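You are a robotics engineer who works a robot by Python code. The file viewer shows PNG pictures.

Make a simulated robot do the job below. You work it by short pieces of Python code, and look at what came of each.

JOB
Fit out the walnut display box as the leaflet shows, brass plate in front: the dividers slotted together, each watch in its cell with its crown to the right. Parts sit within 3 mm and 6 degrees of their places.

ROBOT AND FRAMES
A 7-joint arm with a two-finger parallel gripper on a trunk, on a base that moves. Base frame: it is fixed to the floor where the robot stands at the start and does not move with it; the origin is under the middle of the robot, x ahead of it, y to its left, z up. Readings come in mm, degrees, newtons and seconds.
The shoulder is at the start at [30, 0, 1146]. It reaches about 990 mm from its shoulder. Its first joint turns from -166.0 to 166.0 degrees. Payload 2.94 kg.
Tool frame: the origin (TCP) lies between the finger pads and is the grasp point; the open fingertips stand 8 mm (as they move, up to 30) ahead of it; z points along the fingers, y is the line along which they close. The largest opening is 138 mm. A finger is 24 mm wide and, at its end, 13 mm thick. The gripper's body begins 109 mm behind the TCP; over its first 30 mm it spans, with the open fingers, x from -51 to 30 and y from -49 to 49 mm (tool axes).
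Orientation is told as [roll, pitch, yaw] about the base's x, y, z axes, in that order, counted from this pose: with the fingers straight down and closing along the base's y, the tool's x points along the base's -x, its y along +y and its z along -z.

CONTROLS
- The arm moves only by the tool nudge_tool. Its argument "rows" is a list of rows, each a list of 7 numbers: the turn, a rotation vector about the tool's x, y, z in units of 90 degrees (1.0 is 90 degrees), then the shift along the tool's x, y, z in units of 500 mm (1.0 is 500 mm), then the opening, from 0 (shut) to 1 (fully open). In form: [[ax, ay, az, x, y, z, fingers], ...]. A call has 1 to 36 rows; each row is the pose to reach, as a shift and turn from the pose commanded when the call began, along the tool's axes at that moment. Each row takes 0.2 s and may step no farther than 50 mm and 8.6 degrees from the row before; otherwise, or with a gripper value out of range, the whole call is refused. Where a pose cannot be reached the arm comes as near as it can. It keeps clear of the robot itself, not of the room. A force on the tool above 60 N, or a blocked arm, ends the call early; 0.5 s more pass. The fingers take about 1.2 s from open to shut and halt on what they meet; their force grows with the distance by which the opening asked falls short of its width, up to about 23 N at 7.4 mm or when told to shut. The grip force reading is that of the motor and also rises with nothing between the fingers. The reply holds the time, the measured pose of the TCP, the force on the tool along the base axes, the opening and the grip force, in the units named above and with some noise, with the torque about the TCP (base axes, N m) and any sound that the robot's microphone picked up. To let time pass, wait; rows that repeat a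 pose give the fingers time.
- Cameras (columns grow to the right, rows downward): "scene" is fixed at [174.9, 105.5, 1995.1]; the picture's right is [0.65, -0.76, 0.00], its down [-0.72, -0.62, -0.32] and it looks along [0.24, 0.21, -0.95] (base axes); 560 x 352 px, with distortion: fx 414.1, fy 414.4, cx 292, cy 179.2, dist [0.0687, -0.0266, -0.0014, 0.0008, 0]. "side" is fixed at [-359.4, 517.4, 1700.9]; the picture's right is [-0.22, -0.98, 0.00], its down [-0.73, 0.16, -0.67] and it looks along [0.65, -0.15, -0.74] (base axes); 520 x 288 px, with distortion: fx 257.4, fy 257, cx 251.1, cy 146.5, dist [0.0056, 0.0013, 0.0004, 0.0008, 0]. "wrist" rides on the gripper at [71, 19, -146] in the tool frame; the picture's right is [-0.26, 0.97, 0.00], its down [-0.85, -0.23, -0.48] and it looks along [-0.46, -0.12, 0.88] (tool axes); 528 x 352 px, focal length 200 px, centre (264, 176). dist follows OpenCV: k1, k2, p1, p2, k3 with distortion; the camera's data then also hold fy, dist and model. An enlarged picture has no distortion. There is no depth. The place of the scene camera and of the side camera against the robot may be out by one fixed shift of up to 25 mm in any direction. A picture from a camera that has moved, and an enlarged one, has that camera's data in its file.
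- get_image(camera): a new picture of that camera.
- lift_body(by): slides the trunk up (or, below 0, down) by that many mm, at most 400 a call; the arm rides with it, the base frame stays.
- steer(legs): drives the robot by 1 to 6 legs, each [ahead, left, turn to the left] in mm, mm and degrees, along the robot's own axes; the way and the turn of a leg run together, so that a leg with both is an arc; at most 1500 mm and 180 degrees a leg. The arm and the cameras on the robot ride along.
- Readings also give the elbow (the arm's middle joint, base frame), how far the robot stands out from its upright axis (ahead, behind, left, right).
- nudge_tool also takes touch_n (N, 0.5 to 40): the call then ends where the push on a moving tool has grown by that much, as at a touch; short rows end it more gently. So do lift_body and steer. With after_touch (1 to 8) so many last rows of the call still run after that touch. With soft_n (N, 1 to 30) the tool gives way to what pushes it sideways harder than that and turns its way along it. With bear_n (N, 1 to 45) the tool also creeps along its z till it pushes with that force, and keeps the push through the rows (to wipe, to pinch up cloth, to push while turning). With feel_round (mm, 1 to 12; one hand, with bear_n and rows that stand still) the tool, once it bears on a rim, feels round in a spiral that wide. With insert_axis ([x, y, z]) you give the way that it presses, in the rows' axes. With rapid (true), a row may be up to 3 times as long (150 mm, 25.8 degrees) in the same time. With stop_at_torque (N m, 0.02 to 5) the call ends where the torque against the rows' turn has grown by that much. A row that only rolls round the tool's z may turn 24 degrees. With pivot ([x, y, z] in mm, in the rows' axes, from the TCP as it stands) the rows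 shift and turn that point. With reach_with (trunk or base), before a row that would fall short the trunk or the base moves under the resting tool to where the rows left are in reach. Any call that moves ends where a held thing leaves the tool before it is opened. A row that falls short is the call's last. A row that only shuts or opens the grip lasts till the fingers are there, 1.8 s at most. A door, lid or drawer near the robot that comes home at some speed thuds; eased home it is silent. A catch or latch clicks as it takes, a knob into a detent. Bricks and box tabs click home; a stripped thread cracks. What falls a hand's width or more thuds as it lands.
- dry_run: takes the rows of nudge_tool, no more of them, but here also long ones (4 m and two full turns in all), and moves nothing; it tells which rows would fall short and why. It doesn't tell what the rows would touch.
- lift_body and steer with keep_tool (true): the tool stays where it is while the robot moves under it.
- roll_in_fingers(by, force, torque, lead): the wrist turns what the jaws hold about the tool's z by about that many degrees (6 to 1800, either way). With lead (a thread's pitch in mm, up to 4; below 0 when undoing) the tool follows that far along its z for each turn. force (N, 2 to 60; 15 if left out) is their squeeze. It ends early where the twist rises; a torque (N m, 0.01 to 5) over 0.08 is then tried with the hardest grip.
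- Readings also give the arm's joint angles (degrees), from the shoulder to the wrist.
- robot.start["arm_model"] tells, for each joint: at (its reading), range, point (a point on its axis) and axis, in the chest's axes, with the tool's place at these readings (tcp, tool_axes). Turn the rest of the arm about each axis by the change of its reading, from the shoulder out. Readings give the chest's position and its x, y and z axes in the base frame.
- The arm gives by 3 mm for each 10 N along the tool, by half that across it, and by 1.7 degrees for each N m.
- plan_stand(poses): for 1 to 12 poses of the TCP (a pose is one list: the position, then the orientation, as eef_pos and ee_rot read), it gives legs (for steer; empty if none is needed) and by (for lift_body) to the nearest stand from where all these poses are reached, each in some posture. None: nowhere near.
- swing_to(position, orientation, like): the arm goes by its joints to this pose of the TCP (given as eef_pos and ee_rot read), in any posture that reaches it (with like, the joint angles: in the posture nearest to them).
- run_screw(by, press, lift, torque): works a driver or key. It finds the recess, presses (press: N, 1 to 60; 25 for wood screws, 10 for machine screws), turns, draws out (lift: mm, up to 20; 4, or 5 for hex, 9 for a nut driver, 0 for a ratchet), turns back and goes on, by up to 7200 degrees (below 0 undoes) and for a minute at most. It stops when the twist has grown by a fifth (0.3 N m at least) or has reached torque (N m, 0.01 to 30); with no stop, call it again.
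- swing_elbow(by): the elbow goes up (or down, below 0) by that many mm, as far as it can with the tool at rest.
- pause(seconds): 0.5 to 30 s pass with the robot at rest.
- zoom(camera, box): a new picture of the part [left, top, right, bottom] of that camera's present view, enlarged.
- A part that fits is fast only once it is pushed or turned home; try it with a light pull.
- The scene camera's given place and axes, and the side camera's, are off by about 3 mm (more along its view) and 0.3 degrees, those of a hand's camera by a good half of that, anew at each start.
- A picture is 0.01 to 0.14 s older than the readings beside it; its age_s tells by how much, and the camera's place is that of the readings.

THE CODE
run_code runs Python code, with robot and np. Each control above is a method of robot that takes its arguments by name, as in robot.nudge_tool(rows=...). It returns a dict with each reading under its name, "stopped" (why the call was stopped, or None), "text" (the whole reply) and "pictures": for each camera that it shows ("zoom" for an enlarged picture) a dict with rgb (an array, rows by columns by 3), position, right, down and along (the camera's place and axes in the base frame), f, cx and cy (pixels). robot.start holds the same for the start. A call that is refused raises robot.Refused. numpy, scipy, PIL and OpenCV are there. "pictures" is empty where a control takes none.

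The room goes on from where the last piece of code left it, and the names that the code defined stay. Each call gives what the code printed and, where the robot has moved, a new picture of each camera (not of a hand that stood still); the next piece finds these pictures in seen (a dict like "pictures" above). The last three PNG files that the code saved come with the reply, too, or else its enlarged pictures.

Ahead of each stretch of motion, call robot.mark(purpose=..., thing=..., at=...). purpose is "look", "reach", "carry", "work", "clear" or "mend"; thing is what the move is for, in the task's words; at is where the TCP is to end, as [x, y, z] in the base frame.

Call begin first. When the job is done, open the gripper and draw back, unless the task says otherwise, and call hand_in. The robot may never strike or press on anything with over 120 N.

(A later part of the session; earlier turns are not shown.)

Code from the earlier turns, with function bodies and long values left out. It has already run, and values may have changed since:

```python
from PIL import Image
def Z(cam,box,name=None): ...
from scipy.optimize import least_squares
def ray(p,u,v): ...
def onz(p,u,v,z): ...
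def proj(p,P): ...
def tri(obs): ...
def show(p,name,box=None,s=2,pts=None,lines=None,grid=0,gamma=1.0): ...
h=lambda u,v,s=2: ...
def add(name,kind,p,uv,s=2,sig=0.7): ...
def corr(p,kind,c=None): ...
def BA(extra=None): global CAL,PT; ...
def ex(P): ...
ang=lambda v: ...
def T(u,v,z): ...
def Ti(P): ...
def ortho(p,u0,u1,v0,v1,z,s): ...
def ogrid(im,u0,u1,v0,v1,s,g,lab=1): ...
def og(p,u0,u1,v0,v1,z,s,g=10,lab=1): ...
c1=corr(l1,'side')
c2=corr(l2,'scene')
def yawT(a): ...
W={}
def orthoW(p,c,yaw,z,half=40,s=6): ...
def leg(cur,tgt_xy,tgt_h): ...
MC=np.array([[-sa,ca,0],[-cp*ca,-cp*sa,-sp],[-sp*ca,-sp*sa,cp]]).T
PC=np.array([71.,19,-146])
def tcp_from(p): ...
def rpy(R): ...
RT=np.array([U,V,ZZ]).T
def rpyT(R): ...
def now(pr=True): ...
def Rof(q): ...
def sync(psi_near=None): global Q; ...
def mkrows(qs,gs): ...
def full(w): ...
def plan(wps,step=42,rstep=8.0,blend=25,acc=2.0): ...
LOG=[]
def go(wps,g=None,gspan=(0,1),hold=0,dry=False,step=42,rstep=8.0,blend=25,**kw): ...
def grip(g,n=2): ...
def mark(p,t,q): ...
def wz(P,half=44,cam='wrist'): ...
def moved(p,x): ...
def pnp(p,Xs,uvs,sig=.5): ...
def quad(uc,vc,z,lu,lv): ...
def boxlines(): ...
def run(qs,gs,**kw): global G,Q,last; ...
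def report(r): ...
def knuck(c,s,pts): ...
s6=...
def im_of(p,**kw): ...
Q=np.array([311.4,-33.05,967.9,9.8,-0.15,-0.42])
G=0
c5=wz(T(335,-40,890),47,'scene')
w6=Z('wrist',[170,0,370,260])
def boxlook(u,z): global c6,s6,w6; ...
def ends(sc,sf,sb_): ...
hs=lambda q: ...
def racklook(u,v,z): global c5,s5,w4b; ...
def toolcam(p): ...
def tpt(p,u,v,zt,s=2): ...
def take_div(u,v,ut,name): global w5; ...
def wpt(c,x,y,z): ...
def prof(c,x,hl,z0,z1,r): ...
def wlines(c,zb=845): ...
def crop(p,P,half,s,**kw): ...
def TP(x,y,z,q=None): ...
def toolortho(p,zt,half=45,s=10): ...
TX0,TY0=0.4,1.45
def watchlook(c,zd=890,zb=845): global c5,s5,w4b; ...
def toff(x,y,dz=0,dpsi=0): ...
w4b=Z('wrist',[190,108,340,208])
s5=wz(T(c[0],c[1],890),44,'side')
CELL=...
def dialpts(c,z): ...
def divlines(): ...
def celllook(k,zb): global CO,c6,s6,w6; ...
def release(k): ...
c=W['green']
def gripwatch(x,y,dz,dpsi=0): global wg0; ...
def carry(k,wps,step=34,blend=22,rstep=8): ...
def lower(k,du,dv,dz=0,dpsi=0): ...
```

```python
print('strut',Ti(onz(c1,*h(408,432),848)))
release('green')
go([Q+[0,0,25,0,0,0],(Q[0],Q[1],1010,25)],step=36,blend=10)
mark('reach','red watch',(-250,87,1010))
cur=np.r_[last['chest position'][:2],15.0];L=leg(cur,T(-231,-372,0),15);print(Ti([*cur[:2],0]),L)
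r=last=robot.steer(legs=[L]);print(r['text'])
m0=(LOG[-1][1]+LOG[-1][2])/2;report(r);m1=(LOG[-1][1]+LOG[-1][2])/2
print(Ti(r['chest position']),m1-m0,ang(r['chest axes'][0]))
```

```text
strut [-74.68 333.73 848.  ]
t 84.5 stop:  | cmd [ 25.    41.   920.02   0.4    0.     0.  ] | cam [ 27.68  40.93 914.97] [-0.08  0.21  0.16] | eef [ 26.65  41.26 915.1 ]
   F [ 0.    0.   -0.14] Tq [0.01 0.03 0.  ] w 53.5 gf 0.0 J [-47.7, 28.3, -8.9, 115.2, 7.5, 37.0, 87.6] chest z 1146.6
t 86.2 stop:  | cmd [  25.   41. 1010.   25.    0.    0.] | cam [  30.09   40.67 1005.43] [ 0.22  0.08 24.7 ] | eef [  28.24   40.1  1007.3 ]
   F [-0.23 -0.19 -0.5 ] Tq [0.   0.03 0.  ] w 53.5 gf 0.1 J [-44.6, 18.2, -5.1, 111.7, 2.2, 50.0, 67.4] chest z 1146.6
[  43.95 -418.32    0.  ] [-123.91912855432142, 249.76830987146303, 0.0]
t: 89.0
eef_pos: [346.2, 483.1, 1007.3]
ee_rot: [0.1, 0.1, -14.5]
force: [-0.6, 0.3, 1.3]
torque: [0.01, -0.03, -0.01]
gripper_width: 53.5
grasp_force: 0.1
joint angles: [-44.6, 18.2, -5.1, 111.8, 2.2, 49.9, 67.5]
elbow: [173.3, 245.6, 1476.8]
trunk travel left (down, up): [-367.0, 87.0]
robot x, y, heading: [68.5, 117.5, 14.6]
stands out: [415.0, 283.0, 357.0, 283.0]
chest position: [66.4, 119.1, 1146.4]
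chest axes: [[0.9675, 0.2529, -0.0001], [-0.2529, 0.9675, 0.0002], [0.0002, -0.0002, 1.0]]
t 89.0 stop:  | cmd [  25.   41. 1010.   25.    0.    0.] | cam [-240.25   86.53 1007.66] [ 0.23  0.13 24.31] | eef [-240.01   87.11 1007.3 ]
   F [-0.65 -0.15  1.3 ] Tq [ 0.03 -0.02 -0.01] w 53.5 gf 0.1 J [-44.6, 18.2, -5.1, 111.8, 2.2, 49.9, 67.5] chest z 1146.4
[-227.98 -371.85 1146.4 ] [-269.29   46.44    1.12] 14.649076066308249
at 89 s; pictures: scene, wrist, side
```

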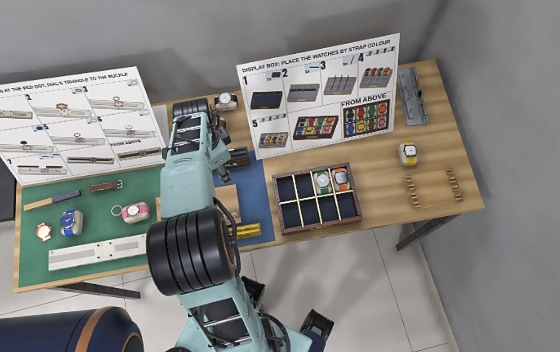

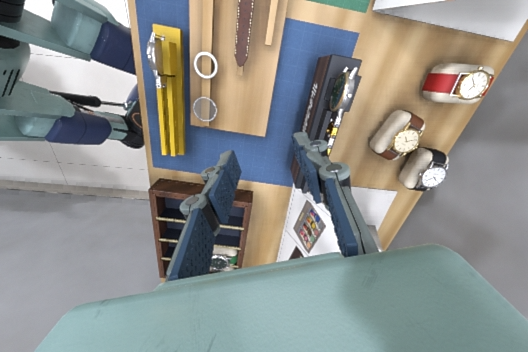

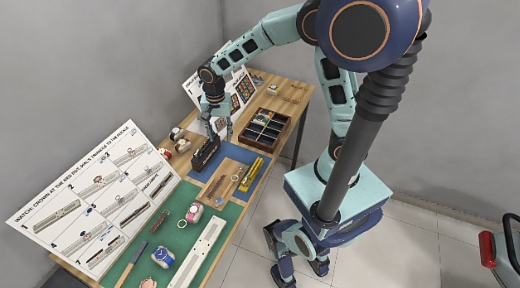

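```python
Q=np.array([-242.7,85.5,1011.9,24.45,0,0.])
def boxw(x0,x1,y0,y1,z0,z1,q=None):
    L=[[TP(x,y,z,q) for x,y in((x0,y0),(x1,y0),(x1,y1),(x0,y1),(x0,y0))] for z in(z0,z1)]
    return L+[[TP(x,y,z0,q),TP(x,y,z1,q)] for x in(x0,x1) for y in(y0,y1)]
s7=wz(TP(0,0,-130),90,'side')
show(corr(s7,'side'),'a.png',box=[130,0,390,289],s=3.5,lines=boxw(-38,30,-52,52,-178,-109),pts=[TP(14.9,sg*40.3,-8.6) for sg in(-1,1)]+[TP(0,0,-272)])
s8=wz(T(-270,280,900),70,'side');show(corr(s8,'side'),'b.png')
w7=Z('wrist',[280,10,528,230]);show(corr(w7,'wrist'),'c.png',pts=[T(*W[k][:2],890) for k in('red','black','brown')])
for q in [(-334,324,912,185.5,0,-3),(-334,324,975,185.5,0,-3),(-209.6,347,912,89),(-209.6,347,975,89),(-250,347,985,89),(289,85,912,-6.5),(289,85,985,-6.5),(-668,50,912,175),(-77,-38,920,180)]:
    print(q,robot.dry_run(rows=mkrows([full(q)],[54]))['text'])
```

```text
(-334, 324, 912, 185.5, 0, -3) every row is in reach
(-334, 324, 975, 185.5, 0, -3) every row is in reach
(-209.6, 347, 912, 89) every row is in reach
(-209.6, 347, 975, 89) every row is in reach
(-250, 347, 985, 89) every row is in reach
(289, 85, 912, -6.5) every row is in reach
(289, 85, 985, -6.5) every row is in reach
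(-668, 50, 912, 175) every row is in reach
(-77, -38, 920, 180) every row is in reach
at 89 s; pictures: scene, wrist, side, a.png, b.png, c.png
```

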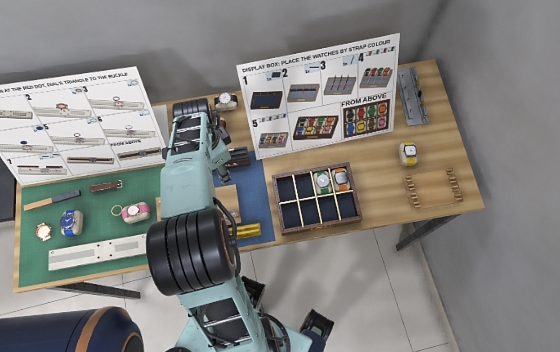

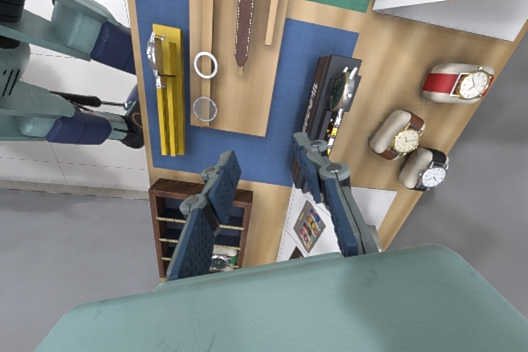

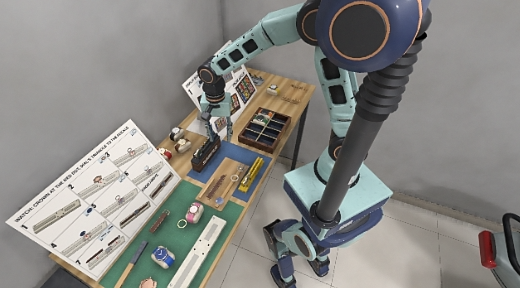

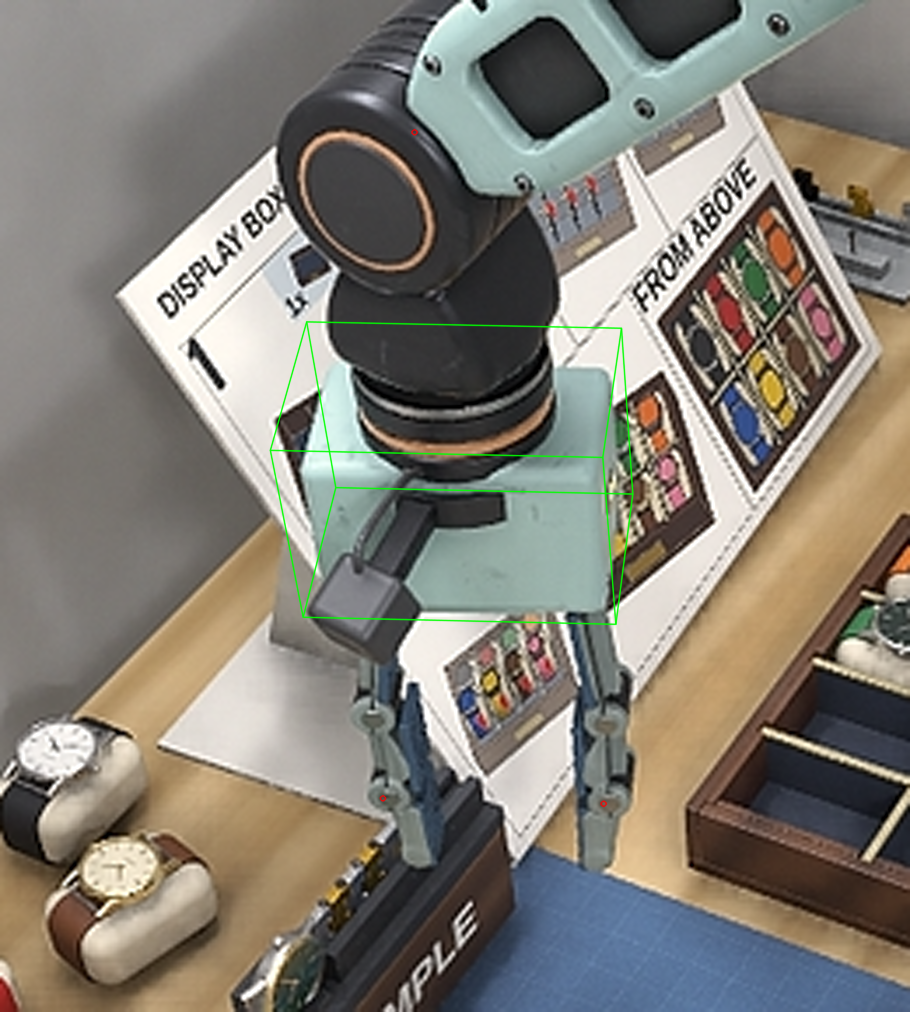

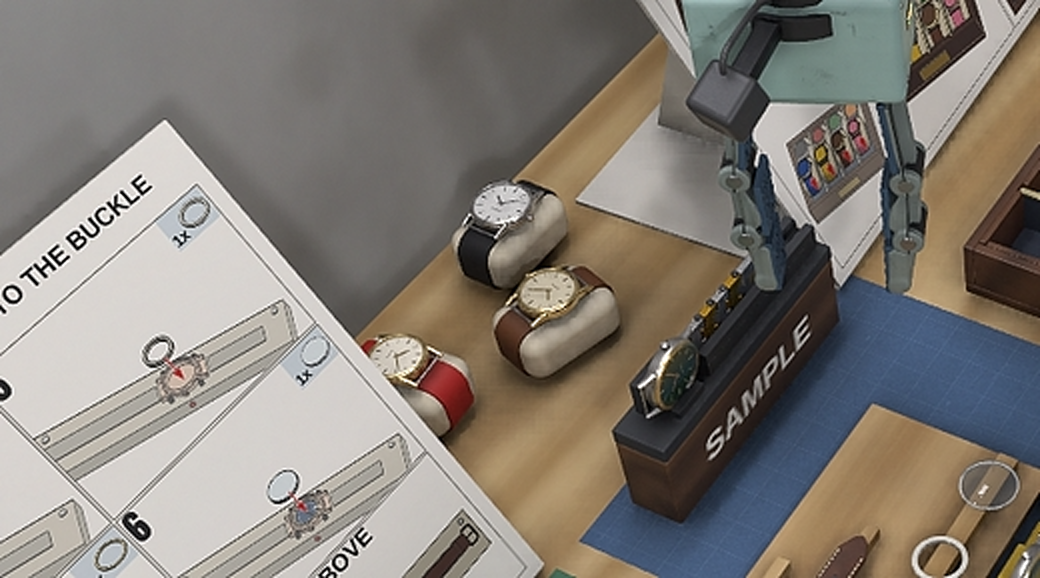

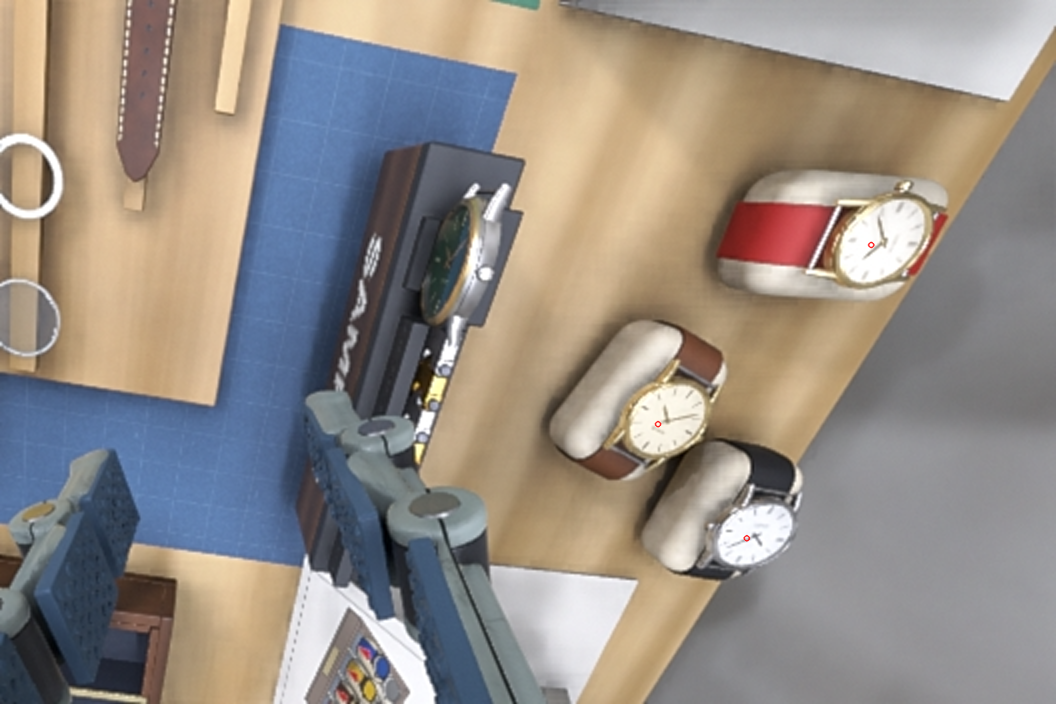

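```python
X,e=tri([(corr(s8,'side'),*h(662,348)),(c2,*h(285,526))]);print(Ti(X),e)
X,e=tri([(corr(s8,'side'),*h(662,348)),(corr(w7,'wrist'),*h(480,274))]);print(Ti(X),e)
def sheet(a,b,c,n=60):
    a,b,c=map(np.array,(a,b,c));s,t=np.meshgrid(np.linspace(0,1,n),np.linspace(0,1,n))
    return a+s.reshape(-1,1)*(b-a)+t.reshape(-1,1)*(c-a)
OB={'leaf1':sheet((-147,152,850),(267,169,850),(-153.2,303,1107)),'leaf2':sheet((-394.7,190,850),(-812,190,850),(-392,341,1107)),
    'sample':np.vstack([sheet((-338,140,925),(-165,140,925),(-338,178,925),30),sheet((-325,150,960),(-280,150,960),(-325,168,960),12),sheet((-280,150,950),(-180,150,950),(-280,168,950),20)])}
HB={'body':(-51,30,-50,50,-180,-109),'cam':(45,97,-5,44,-175,-128),'fing':(-16,16,-52,52,-109,31),'wrist':(-48,48,-48,48,-320,-195),'load':(-23,23,-35,35,22,68)}
def clear(qs,load=False):
    qs=np.array(qs);qs=np.concatenate([np.linspace(a,b,5) for a,b in zip(qs[:-1],qs[1:])]);out={}
    for q in qs:
        R=RT.T@Rof(q)
        for o,P in OB.items():
            L=(P-q[:3])@R
            for n,b in HB.items():
                if n=='load' and not load: continue
                d=np.linalg.norm(np.maximum(0,np.maximum(np.array(b[0::2])-L,L-np.array(b[1::2]))),axis=1).min()
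                if d<out.get((o,n),(40,))[0]: out[(o,n)]=(round(float(d),1),np.round(q[:4]).tolist())
    for k,v in out.items(): print('  ',k,v)
c=W['red']
for s_ in(3,-3): print(s_,Ti(TP(0,0,-150,full((c[0],c[1],912,c[2],0,s_)))))
wr=[(-275,205,1025,130),(-315,320,985,185.5,0,-3),(c[0],c[1],950,185.5,0,-3),(c[0],c[1],925,185.5,0,-3)]
qs=plan(wr,40,8.3,25);print(len(qs));clear(qs);go(wr,step=40,rstep=8.3,dry=True)
```

```text
[-299.81  160.15  945.37] [1.4, 1.4]
[-302.73  156.67  949.47] [0.7, 0.7]
3 [-341.67  323.06 1061.79]
-3 [-326.04  324.57 1061.79]
23
   ('sample', 'fing') (23.2, [-248.0, 106.0, 1014.0, 42.0])
   ('leaf2', 'body') (14.2, [-334.0, 324.0, 935.0, 186.0])
   ('leaf2', 'wrist') (24.0, [-334.0, 324.0, 925.0, 186.0])
23 every row is in reach
at 89 s; pictures: scene, wrist, side
```

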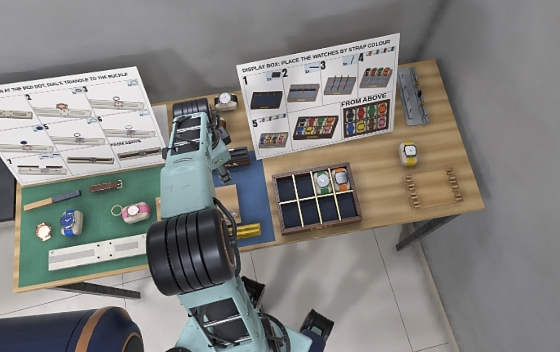

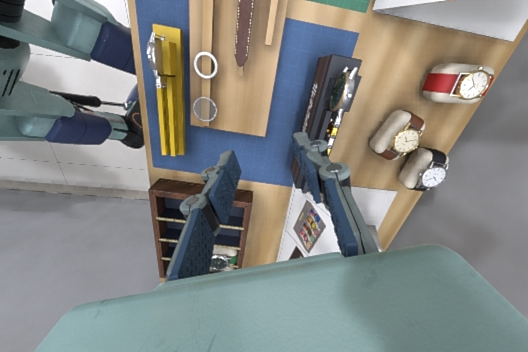

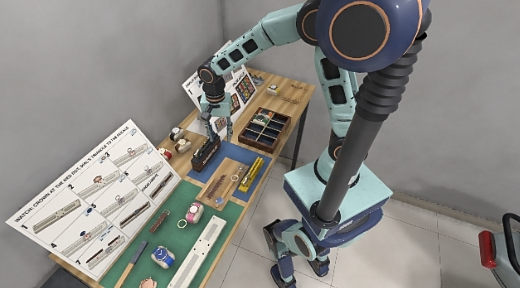

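```python
mark('reach','red watch',(c[0]+1.3,c[1],912))
wr=[(-275,205,1025,130),(-315,320,985,185.5,0,-3),(c[0]+1.5,c[1],950,185.5,0,-3),(c[0]+1.5,c[1],927,185.5,0,-3)]
go(wr,step=40,rstep=8.3,hold=1)
watchlook(c)
c8=wz(T(-360,320,1050),60,'scene');show(c8,'c.png')
```

```text
t 94.1 stop:  | cmd [-332.36  323.82  927.    185.5     0.     -3.  ] | cam [-329.06  323.03  921.88] [   0.     -3.33 -174.42] | eef [-331.69  324.73  923.  ]
   F [-0.11  0.3  -0.1 ] Tq [ 0.01 -0.   -0.01] w 53.5 gf 0.1 J [-35.7, 66.2, 26.2, 44.2, -21.6, 72.8, -78.5] chest z 1146.4
at 94 s; pictures: scene, wrist, side, b.png, a.png, c.png
```

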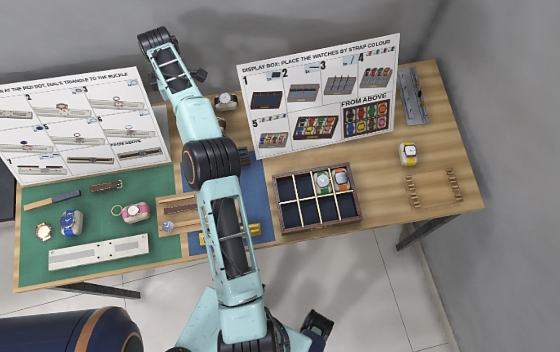

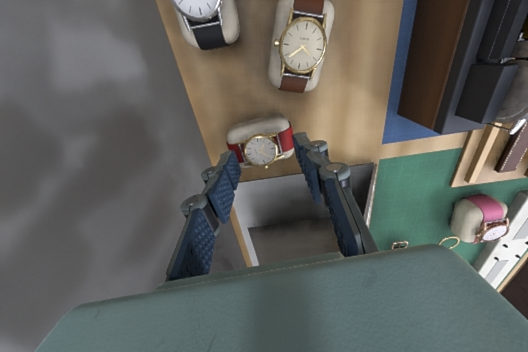

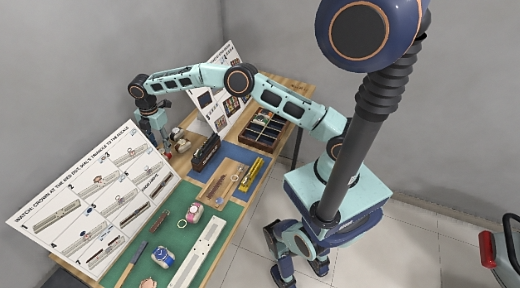

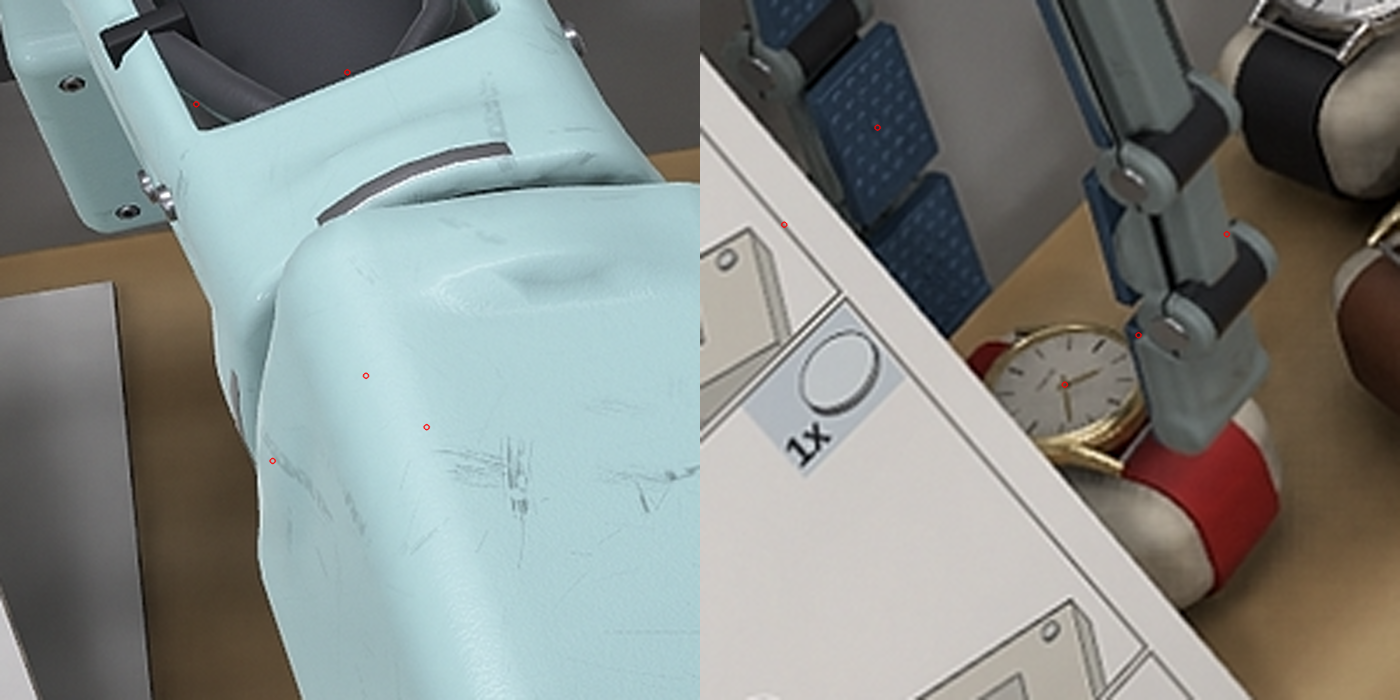

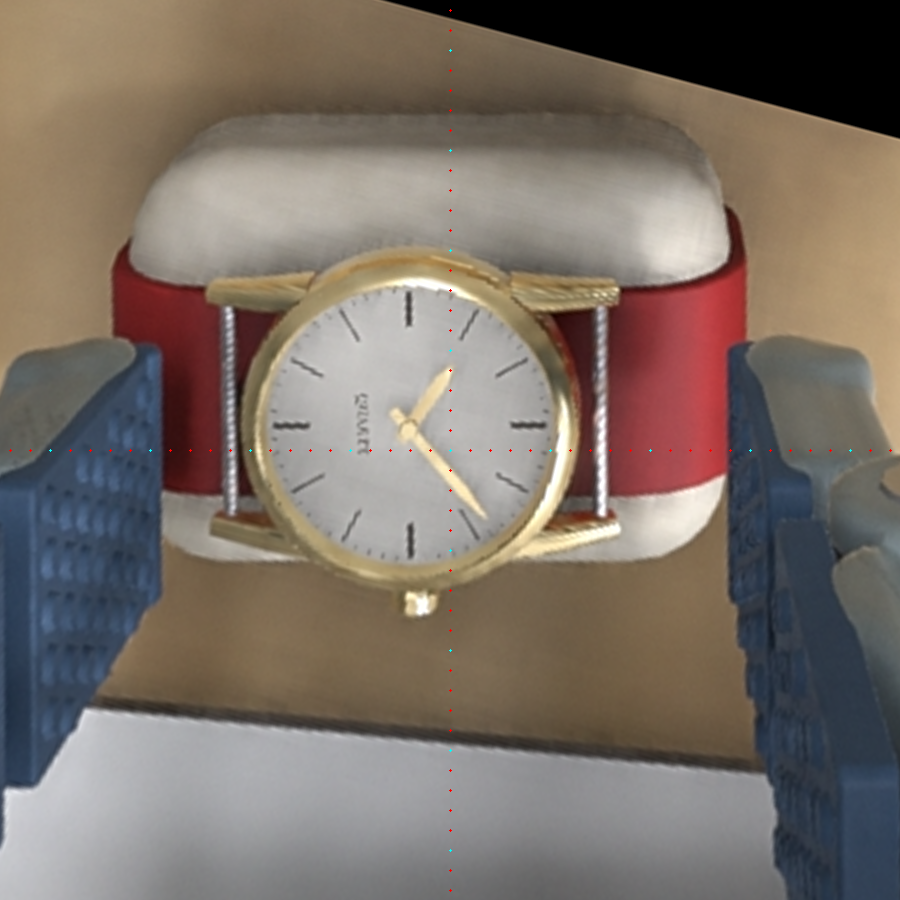

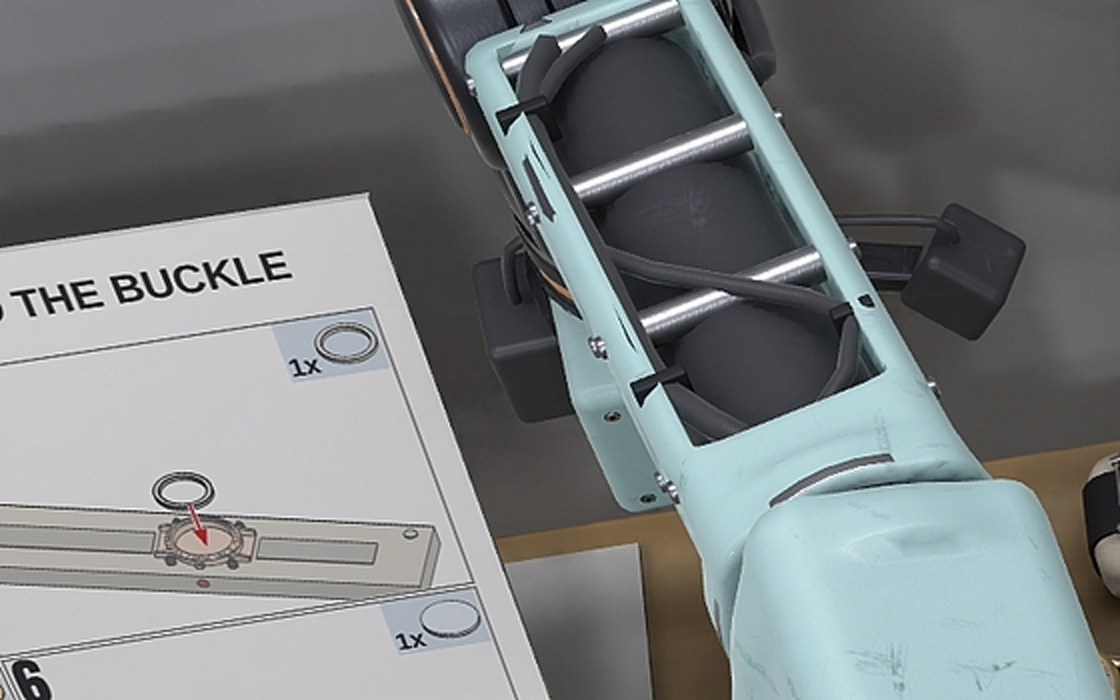

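```python
def uncrop(p,X,half,s,uv,xoff=0):
    q=proj(p,X)[0].astype(int);H,Wd=p['rgb'].shape[:2]
    return np.array(h(uv[0]-xoff,uv[1],s))+[int(np.clip(q[0]-half,0,Wd-2*half)),int(np.clip(q[1]-half,0,H-2*half))]
def solve_hand(c,dial,side=(),scene=(),zd=890):
    X=T(c[0],c[1],zd+10);cs=corr(s5,'side');cc=corr(c5,'scene');tc=toolcam(w4b)
    px=proj(tc,[(449.5-dial[1])/10+TX0,(dial[0]-449.5)/10+TY0,Q[2]-zd])[0]
    def res(x):
        q=np.r_[x,Q[3:]];L=Rof(q).T@(T(c[0],c[1],zd)-T(*x))+[TX0,TY0,0]
        r=list((proj(tc,L)[0]-px)/2)
        for sx,sg,uv in side: r+=list(proj(cs,TP(sx*14.9,sg*40.3,-8.6,q))[0]-uncrop(cs,X,100,3.5,uv,700))
        for sx,sg,uv in scene: r+=list(proj(cc,TP(sx*14.9,sg*40.3,-8.6,q))[0]-uncrop(cc,X,140,2.5,uv))
        return r
    s=least_squares(res,Q[:3]);print('hand',s.x,'minus Q',s.x-Q[:3],'minus watch',s.x[:2]-c[:2],'res',s.fun,'sd',np.sqrt(np.diag(np.linalg.inv(s.jac.T@s.jac)))*.5);return s.x
Hx=solve_hand(c,(409.5,425),side=[(-1,1,(1170,328))])
```

```text
hand [-331.96  318.59  929.85] minus Q [ 0.39 -5.22  2.85] minus watch [ 1.89 -5.22] res [-1.47  1.55 -2.4  -0.28] sd [0.24 0.25 0.43]
at 94 s; pictures: none, as the robot has not moved
```

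```python
q=Q.copy();q[5]=-3.33;q[:3]=Ti(T(c[0],c[1],890)-Rof(q)@np.array([2.45,-4.0,37]));print(q)
def fingerlines(q,g=53.6):
    L=[]
    for sg in(-1,1):
        L.append([TP(x,sg*g/2,z,q) for x,z in((-12,-4),(-12,30.4),(12,30.4),(12,-4))])
        for z in(-8.6,-48.4): L.append([TP(x,sg*(g/2+13.7),z,q) for x in(-14.7,14.7)])
    return L
s9=wz(TP(0,0,-10),44,'side');show(corr(s9,'side'),'a.png',box=[130,0,390,260],s=4,lines=fingerlines(q),pts=dialpts(c,890),gamma=.7)
w9=Z('wrist',[160,0,380,180])
pc=dict(w9);pc['position']=TP(PC[0]-TX0,PC[1]-TY0,PC[2],q);pc['right'],pc['down'],pc['along']=(Rof(q)@MC).T
show(pc,'b.png',pts=sum([dialpts(W[k],890) for k in('red','brown','black')],[]))
```

```text
[-333.77  319.81  927.08  185.5     0.     -3.33]
at 94 s; pictures: a.png, b.png
```

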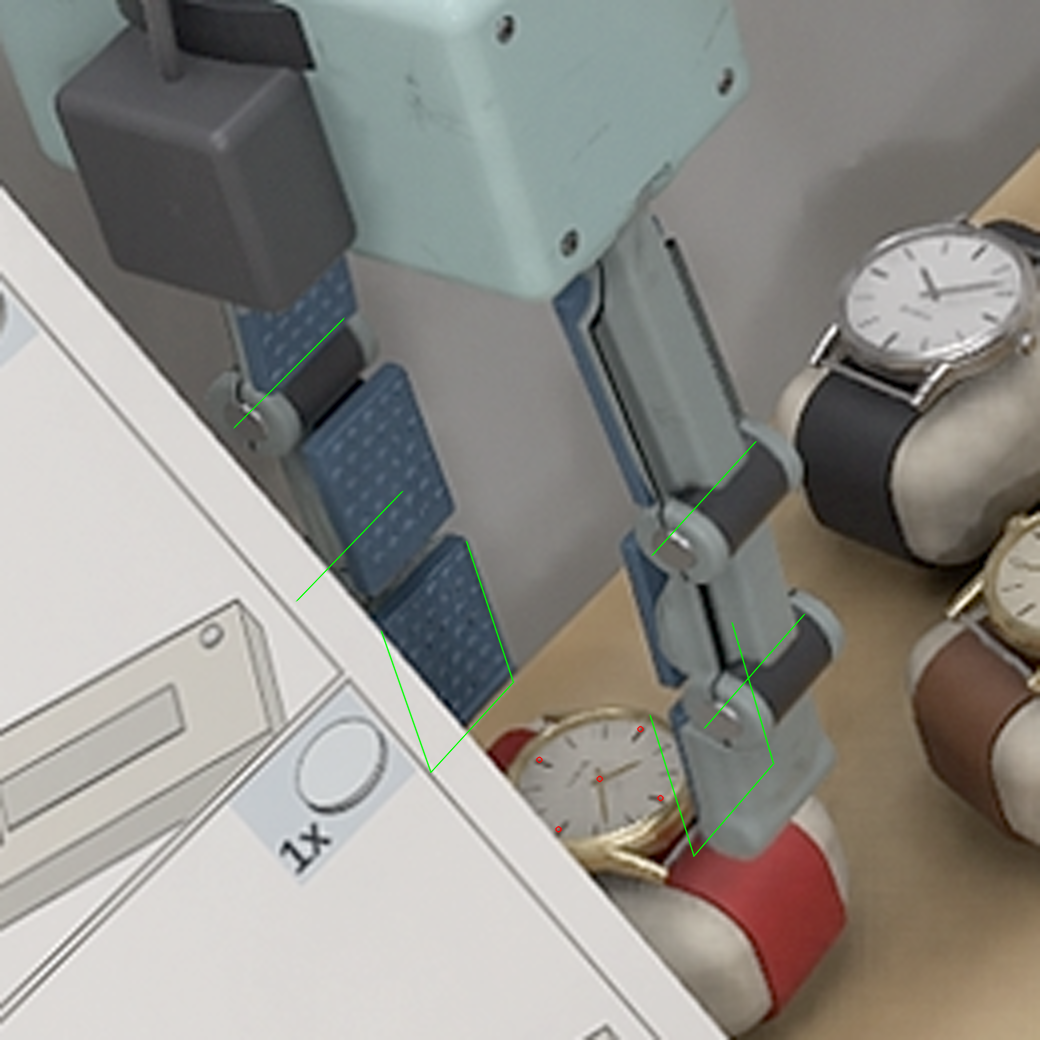

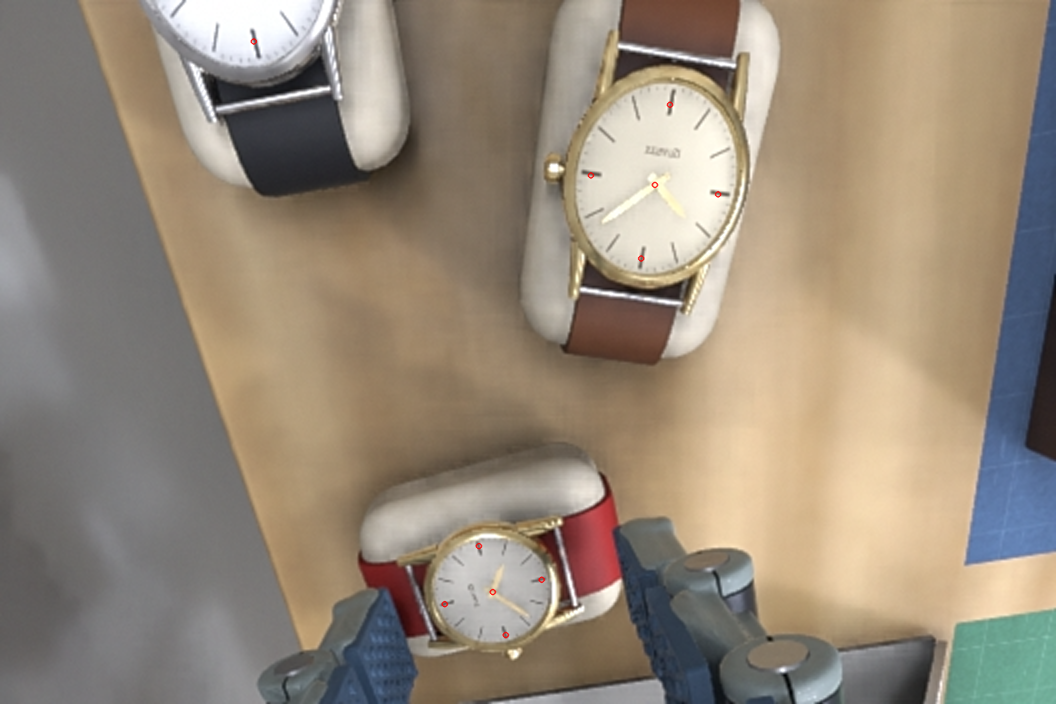

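```python
Q[:3]=q[:3]
def gripat(q):
    global wg0
    go([(q[0],q[1],(Q[2]+q[2])/2,*q[3:]),q],step=5,blend=4,touch_n=3)
    run([Q.copy()]*4,[44,34,24,24])
    wg0=Z('wrist',[190,108,340,208]);Image.fromarray(toolortho(wg0,22,40,8)).save('c.png')
    return 36<last['gripper_width']<48
wp=[(c[0]+1.3,c[1],950,185.5,0,-3),(-300,315,1010,175,0,-3),(-265,220,1045,125,0,-3),(-235,90,1045,70,0,-3),(-27,38,1010,0,0,-3),(-27,38,955,0,0,-3)]
Qs=Q.copy();Q=full((c[0]+1.3,c[1],918,185.5,0,-3));qs=plan(wp,34,8,25);print(len(qs));clear(qs,True);Q=Qs
ok=gripat((c[0]+1.3,c[1],912.6,185.5,0,-3));print(ok)
```

```text
28
   ('leaf2', 'body') (15.7, [-333.0, 324.0, 930.0, 186.0])
   ('leaf2', 'wrist') (28.1, [-333.0, 324.0, 930.0, 186.0])
   ('sample', 'load') (15.6, [-261.0, 204.0, 1045.0, 118.0])
t 95.5 stop:  | cmd [-332.56  323.82  912.6   185.5     0.     -3.  ] | cam [-327.8   327.66  906.94] [  -0.07   -3.29 -174.53] | eef [-329.16  327.17  908.6 ]
   F [ 0.27 -0.17  0.7 ] Tq [-0.01  0.02 -0.04] w 53.5 gf 0.1 J [-36.0, 68.0, 26.0, 42.8, -21.8, 72.3, -78.9] chest z 1146.4
t 96.9 stop:  | cmd [-332.56  323.82  912.6   185.5     0.     -3.  ] | cam [-327.75  327.59  907.01] [  -0.04   -3.28 -174.54] | eef [-329.16  327.17  908.6 ]
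   F [-0.04  0.02  0.03] Tq [-0.   -0.03  0.02] w 41.6 gf 22.3 J [-36.0, 68.1, 26.0, 42.6, -21.8, 72.4, -78.9] chest z 1146.4
True
at 97 s; pictures: scene, wrist, side, c.png
```

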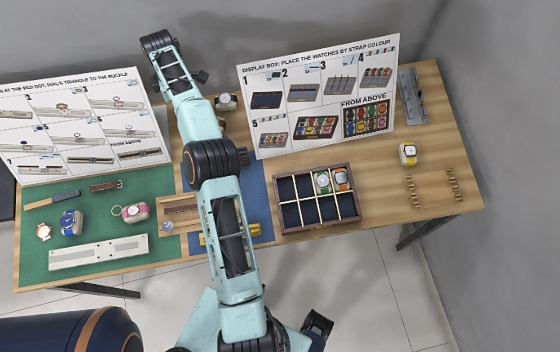

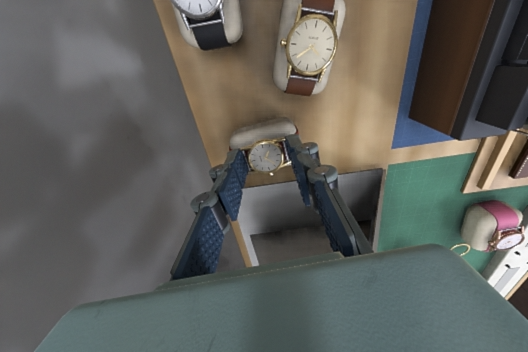

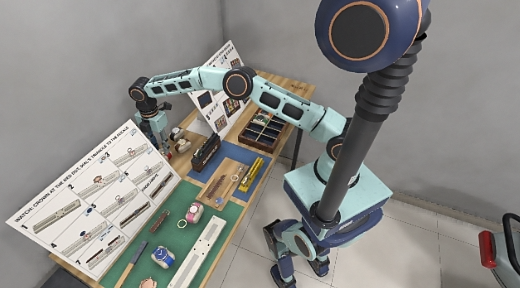

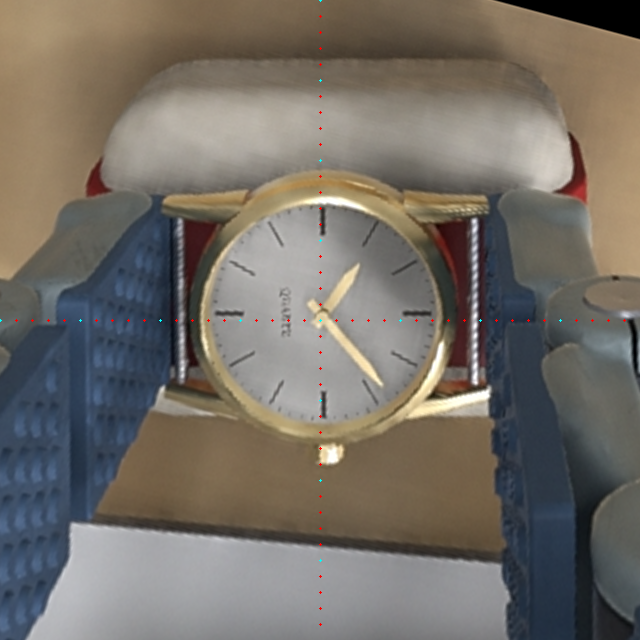

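```python
wp=[(c[0]+1.3,c[1],950,185.5,0,-3),(-300,315,1010,175,0,-3),(-265,220,1047,125,0,-3),(-235,90,1047,70,0,-3),(-28.5,36.5,1010,0,0,-3),(-28.5,36.5,955,0,0,-3)]
carry('red',wp,blend=25)
celllook('red',887)
```

```text
t 103.3 stop:  | cmd [-28.5  36.5 955.    0.    0.   -3. ] | cam [-26.23  42.46 948.45] [-0.03 -2.95 -0.16] | eef [-25.43  42.28 948.4 ]
   F [-0.21  0.73 -0.8 ] Tq [-0.01  0.03  0.01] w 41.6 gf 22.7 J [-22.3, 23.4, -11.2, 116.4, 2.7, 39.4, 63.5] chest z 1146.4
at 103 s; pictures: scene, wrist, side, b.png, a.png
```

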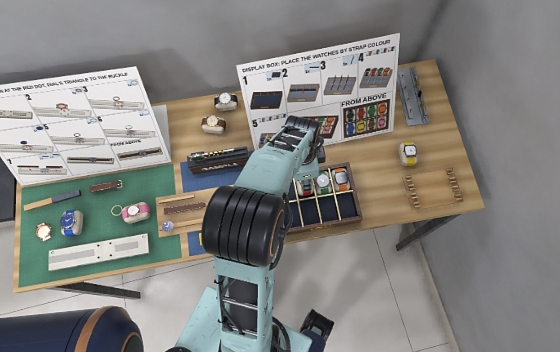

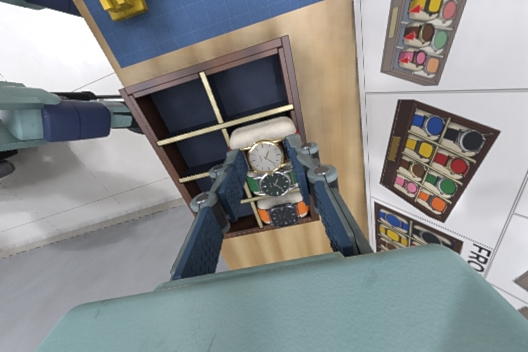

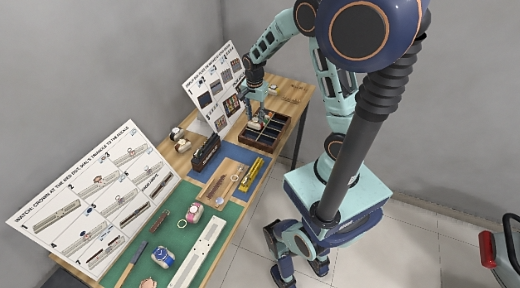

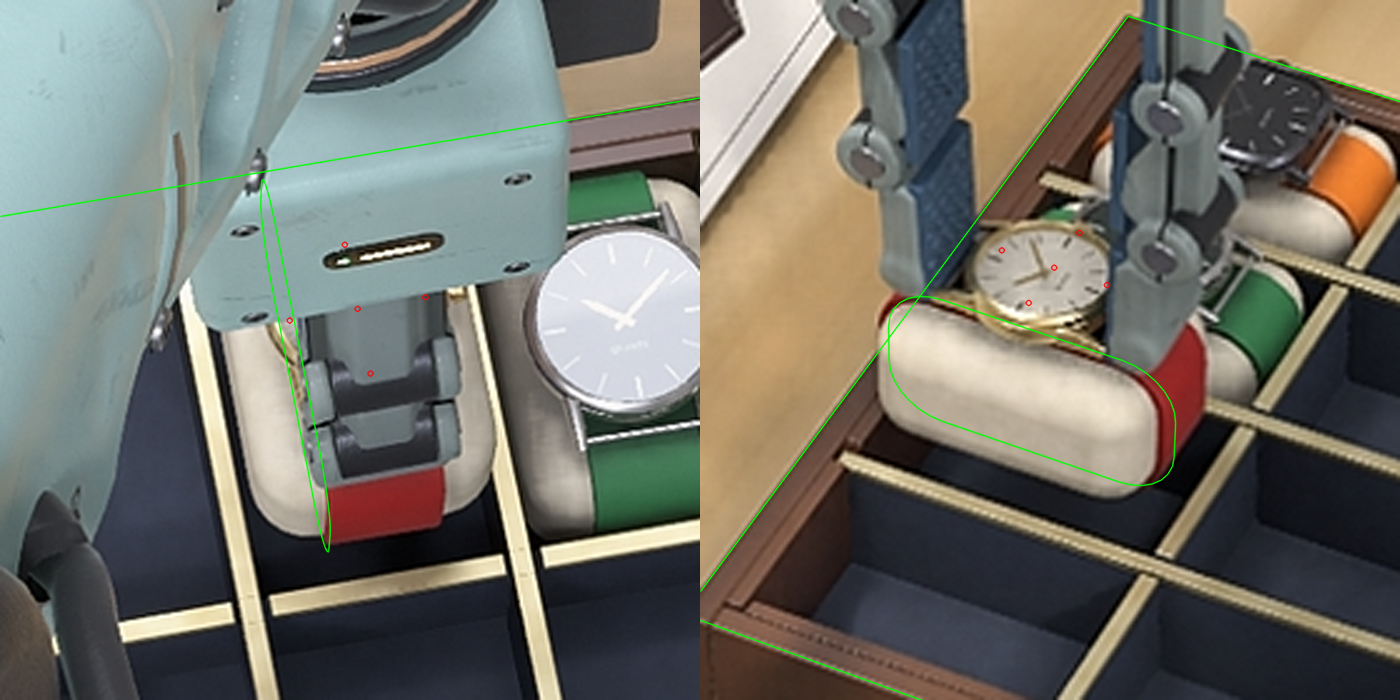

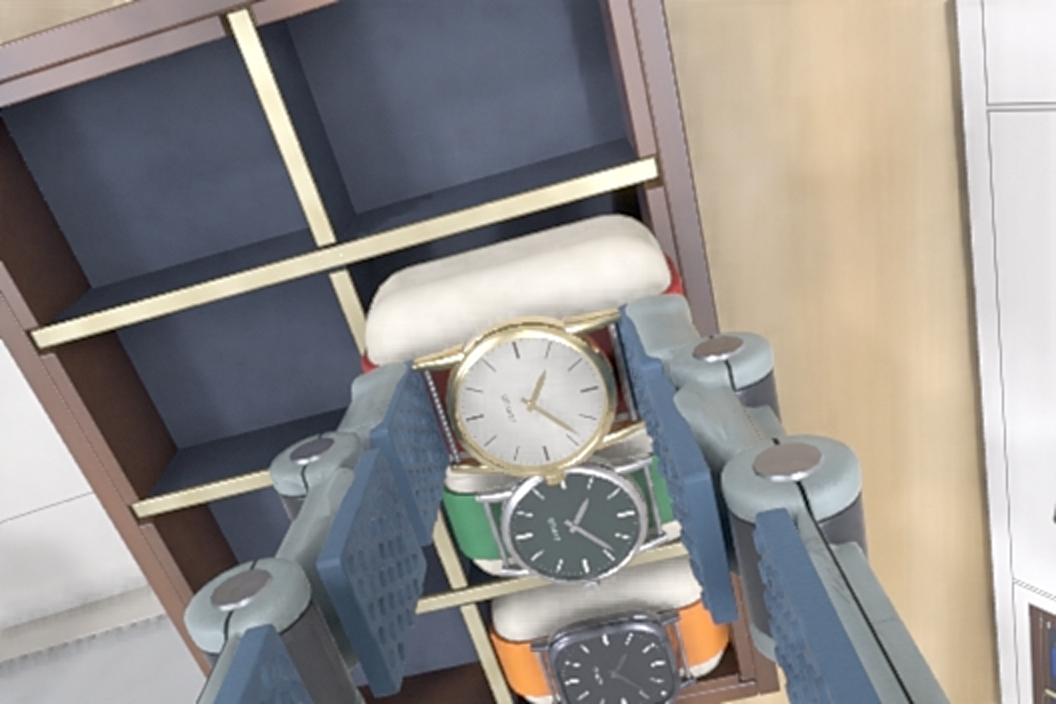

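```python
def handcam(p,q):
    pc=dict(p);pc['position']=TP(PC[0]-TX0,PC[1]-TY0,PC[2],q);pc['right'],pc['down'],pc['along']=(Rof(q)@MC).T;return pc
def cellfit(k,grid,dial,sdial,zb=887):
    Xs=[T(u-.2,v-.2,880.3) for (u,v),_ in grid];uv=np.array([h(*p) for _,p in grid])
    L=tpt(w6,*dial,22.5)-[TX0,TY0,0];e=rpyT(now(False)[1]);cs=corr(s6,'side');X=T(*CELL[k],zb+20)
    def res(x):
        r=list(np.ravel(proj(handcam(w6,x),Xs)-uv)/.7)+[(x[4]-e[0])/.15,(x[5]-e[1])/.15]
        if sdial: r+=list((proj(cs,TP(*L,x))[0]-uncrop(cs,X,100,3.5,sdial,700))/.5)
        return r
    s=least_squares(res,Q.copy());d=Ti(TP(*L,s.x))-[*CELL[k],zb+45]
    print('hand',s.x,'watch off',d,'res',s.fun);return d,s.x
d,hq=cellfit('red',[((-51.7,-77),(36,342)),((-51.7,77),(657,167)),((-104.8,0),(238,11)),((0,-77),(135,511))],(531,402),(1042,271))
if np.linalg.norm(d-[0.2,2.9,-2.5])<1.8:
    r=lower('red',-d[0],-d[1],-d[2],0.1)
```

```text
hand [-26.27  39.83 951.51  -0.18   0.08  -2.9 ] watch off [-0.17  2.5  -3.01] res [ 0.47 -1.87 -1.86  0.1  -0.47  0.53  1.07 -0.24  0.75  0.34  0.42  2.1 ]
t 105.3 stop:  | cmd [-28.33  34.   920.51   0.1    0.    -3.  ] | cam [-23.74  39.68 915.25] [ 0.02 -2.88  0.03] | eef [-25.21  39.62 915.2 ]
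   F [-0.38  0.47  2.3 ] Tq [-0.    0.02  0.02] w 41.6 gf 22.5 J [-21.4, 27.1, -10.5, 117.7, 3.7, 34.5, 62.5] chest z 1146.5
at 105 s; pictures: scene, wrist, side, b.png, a.png
```

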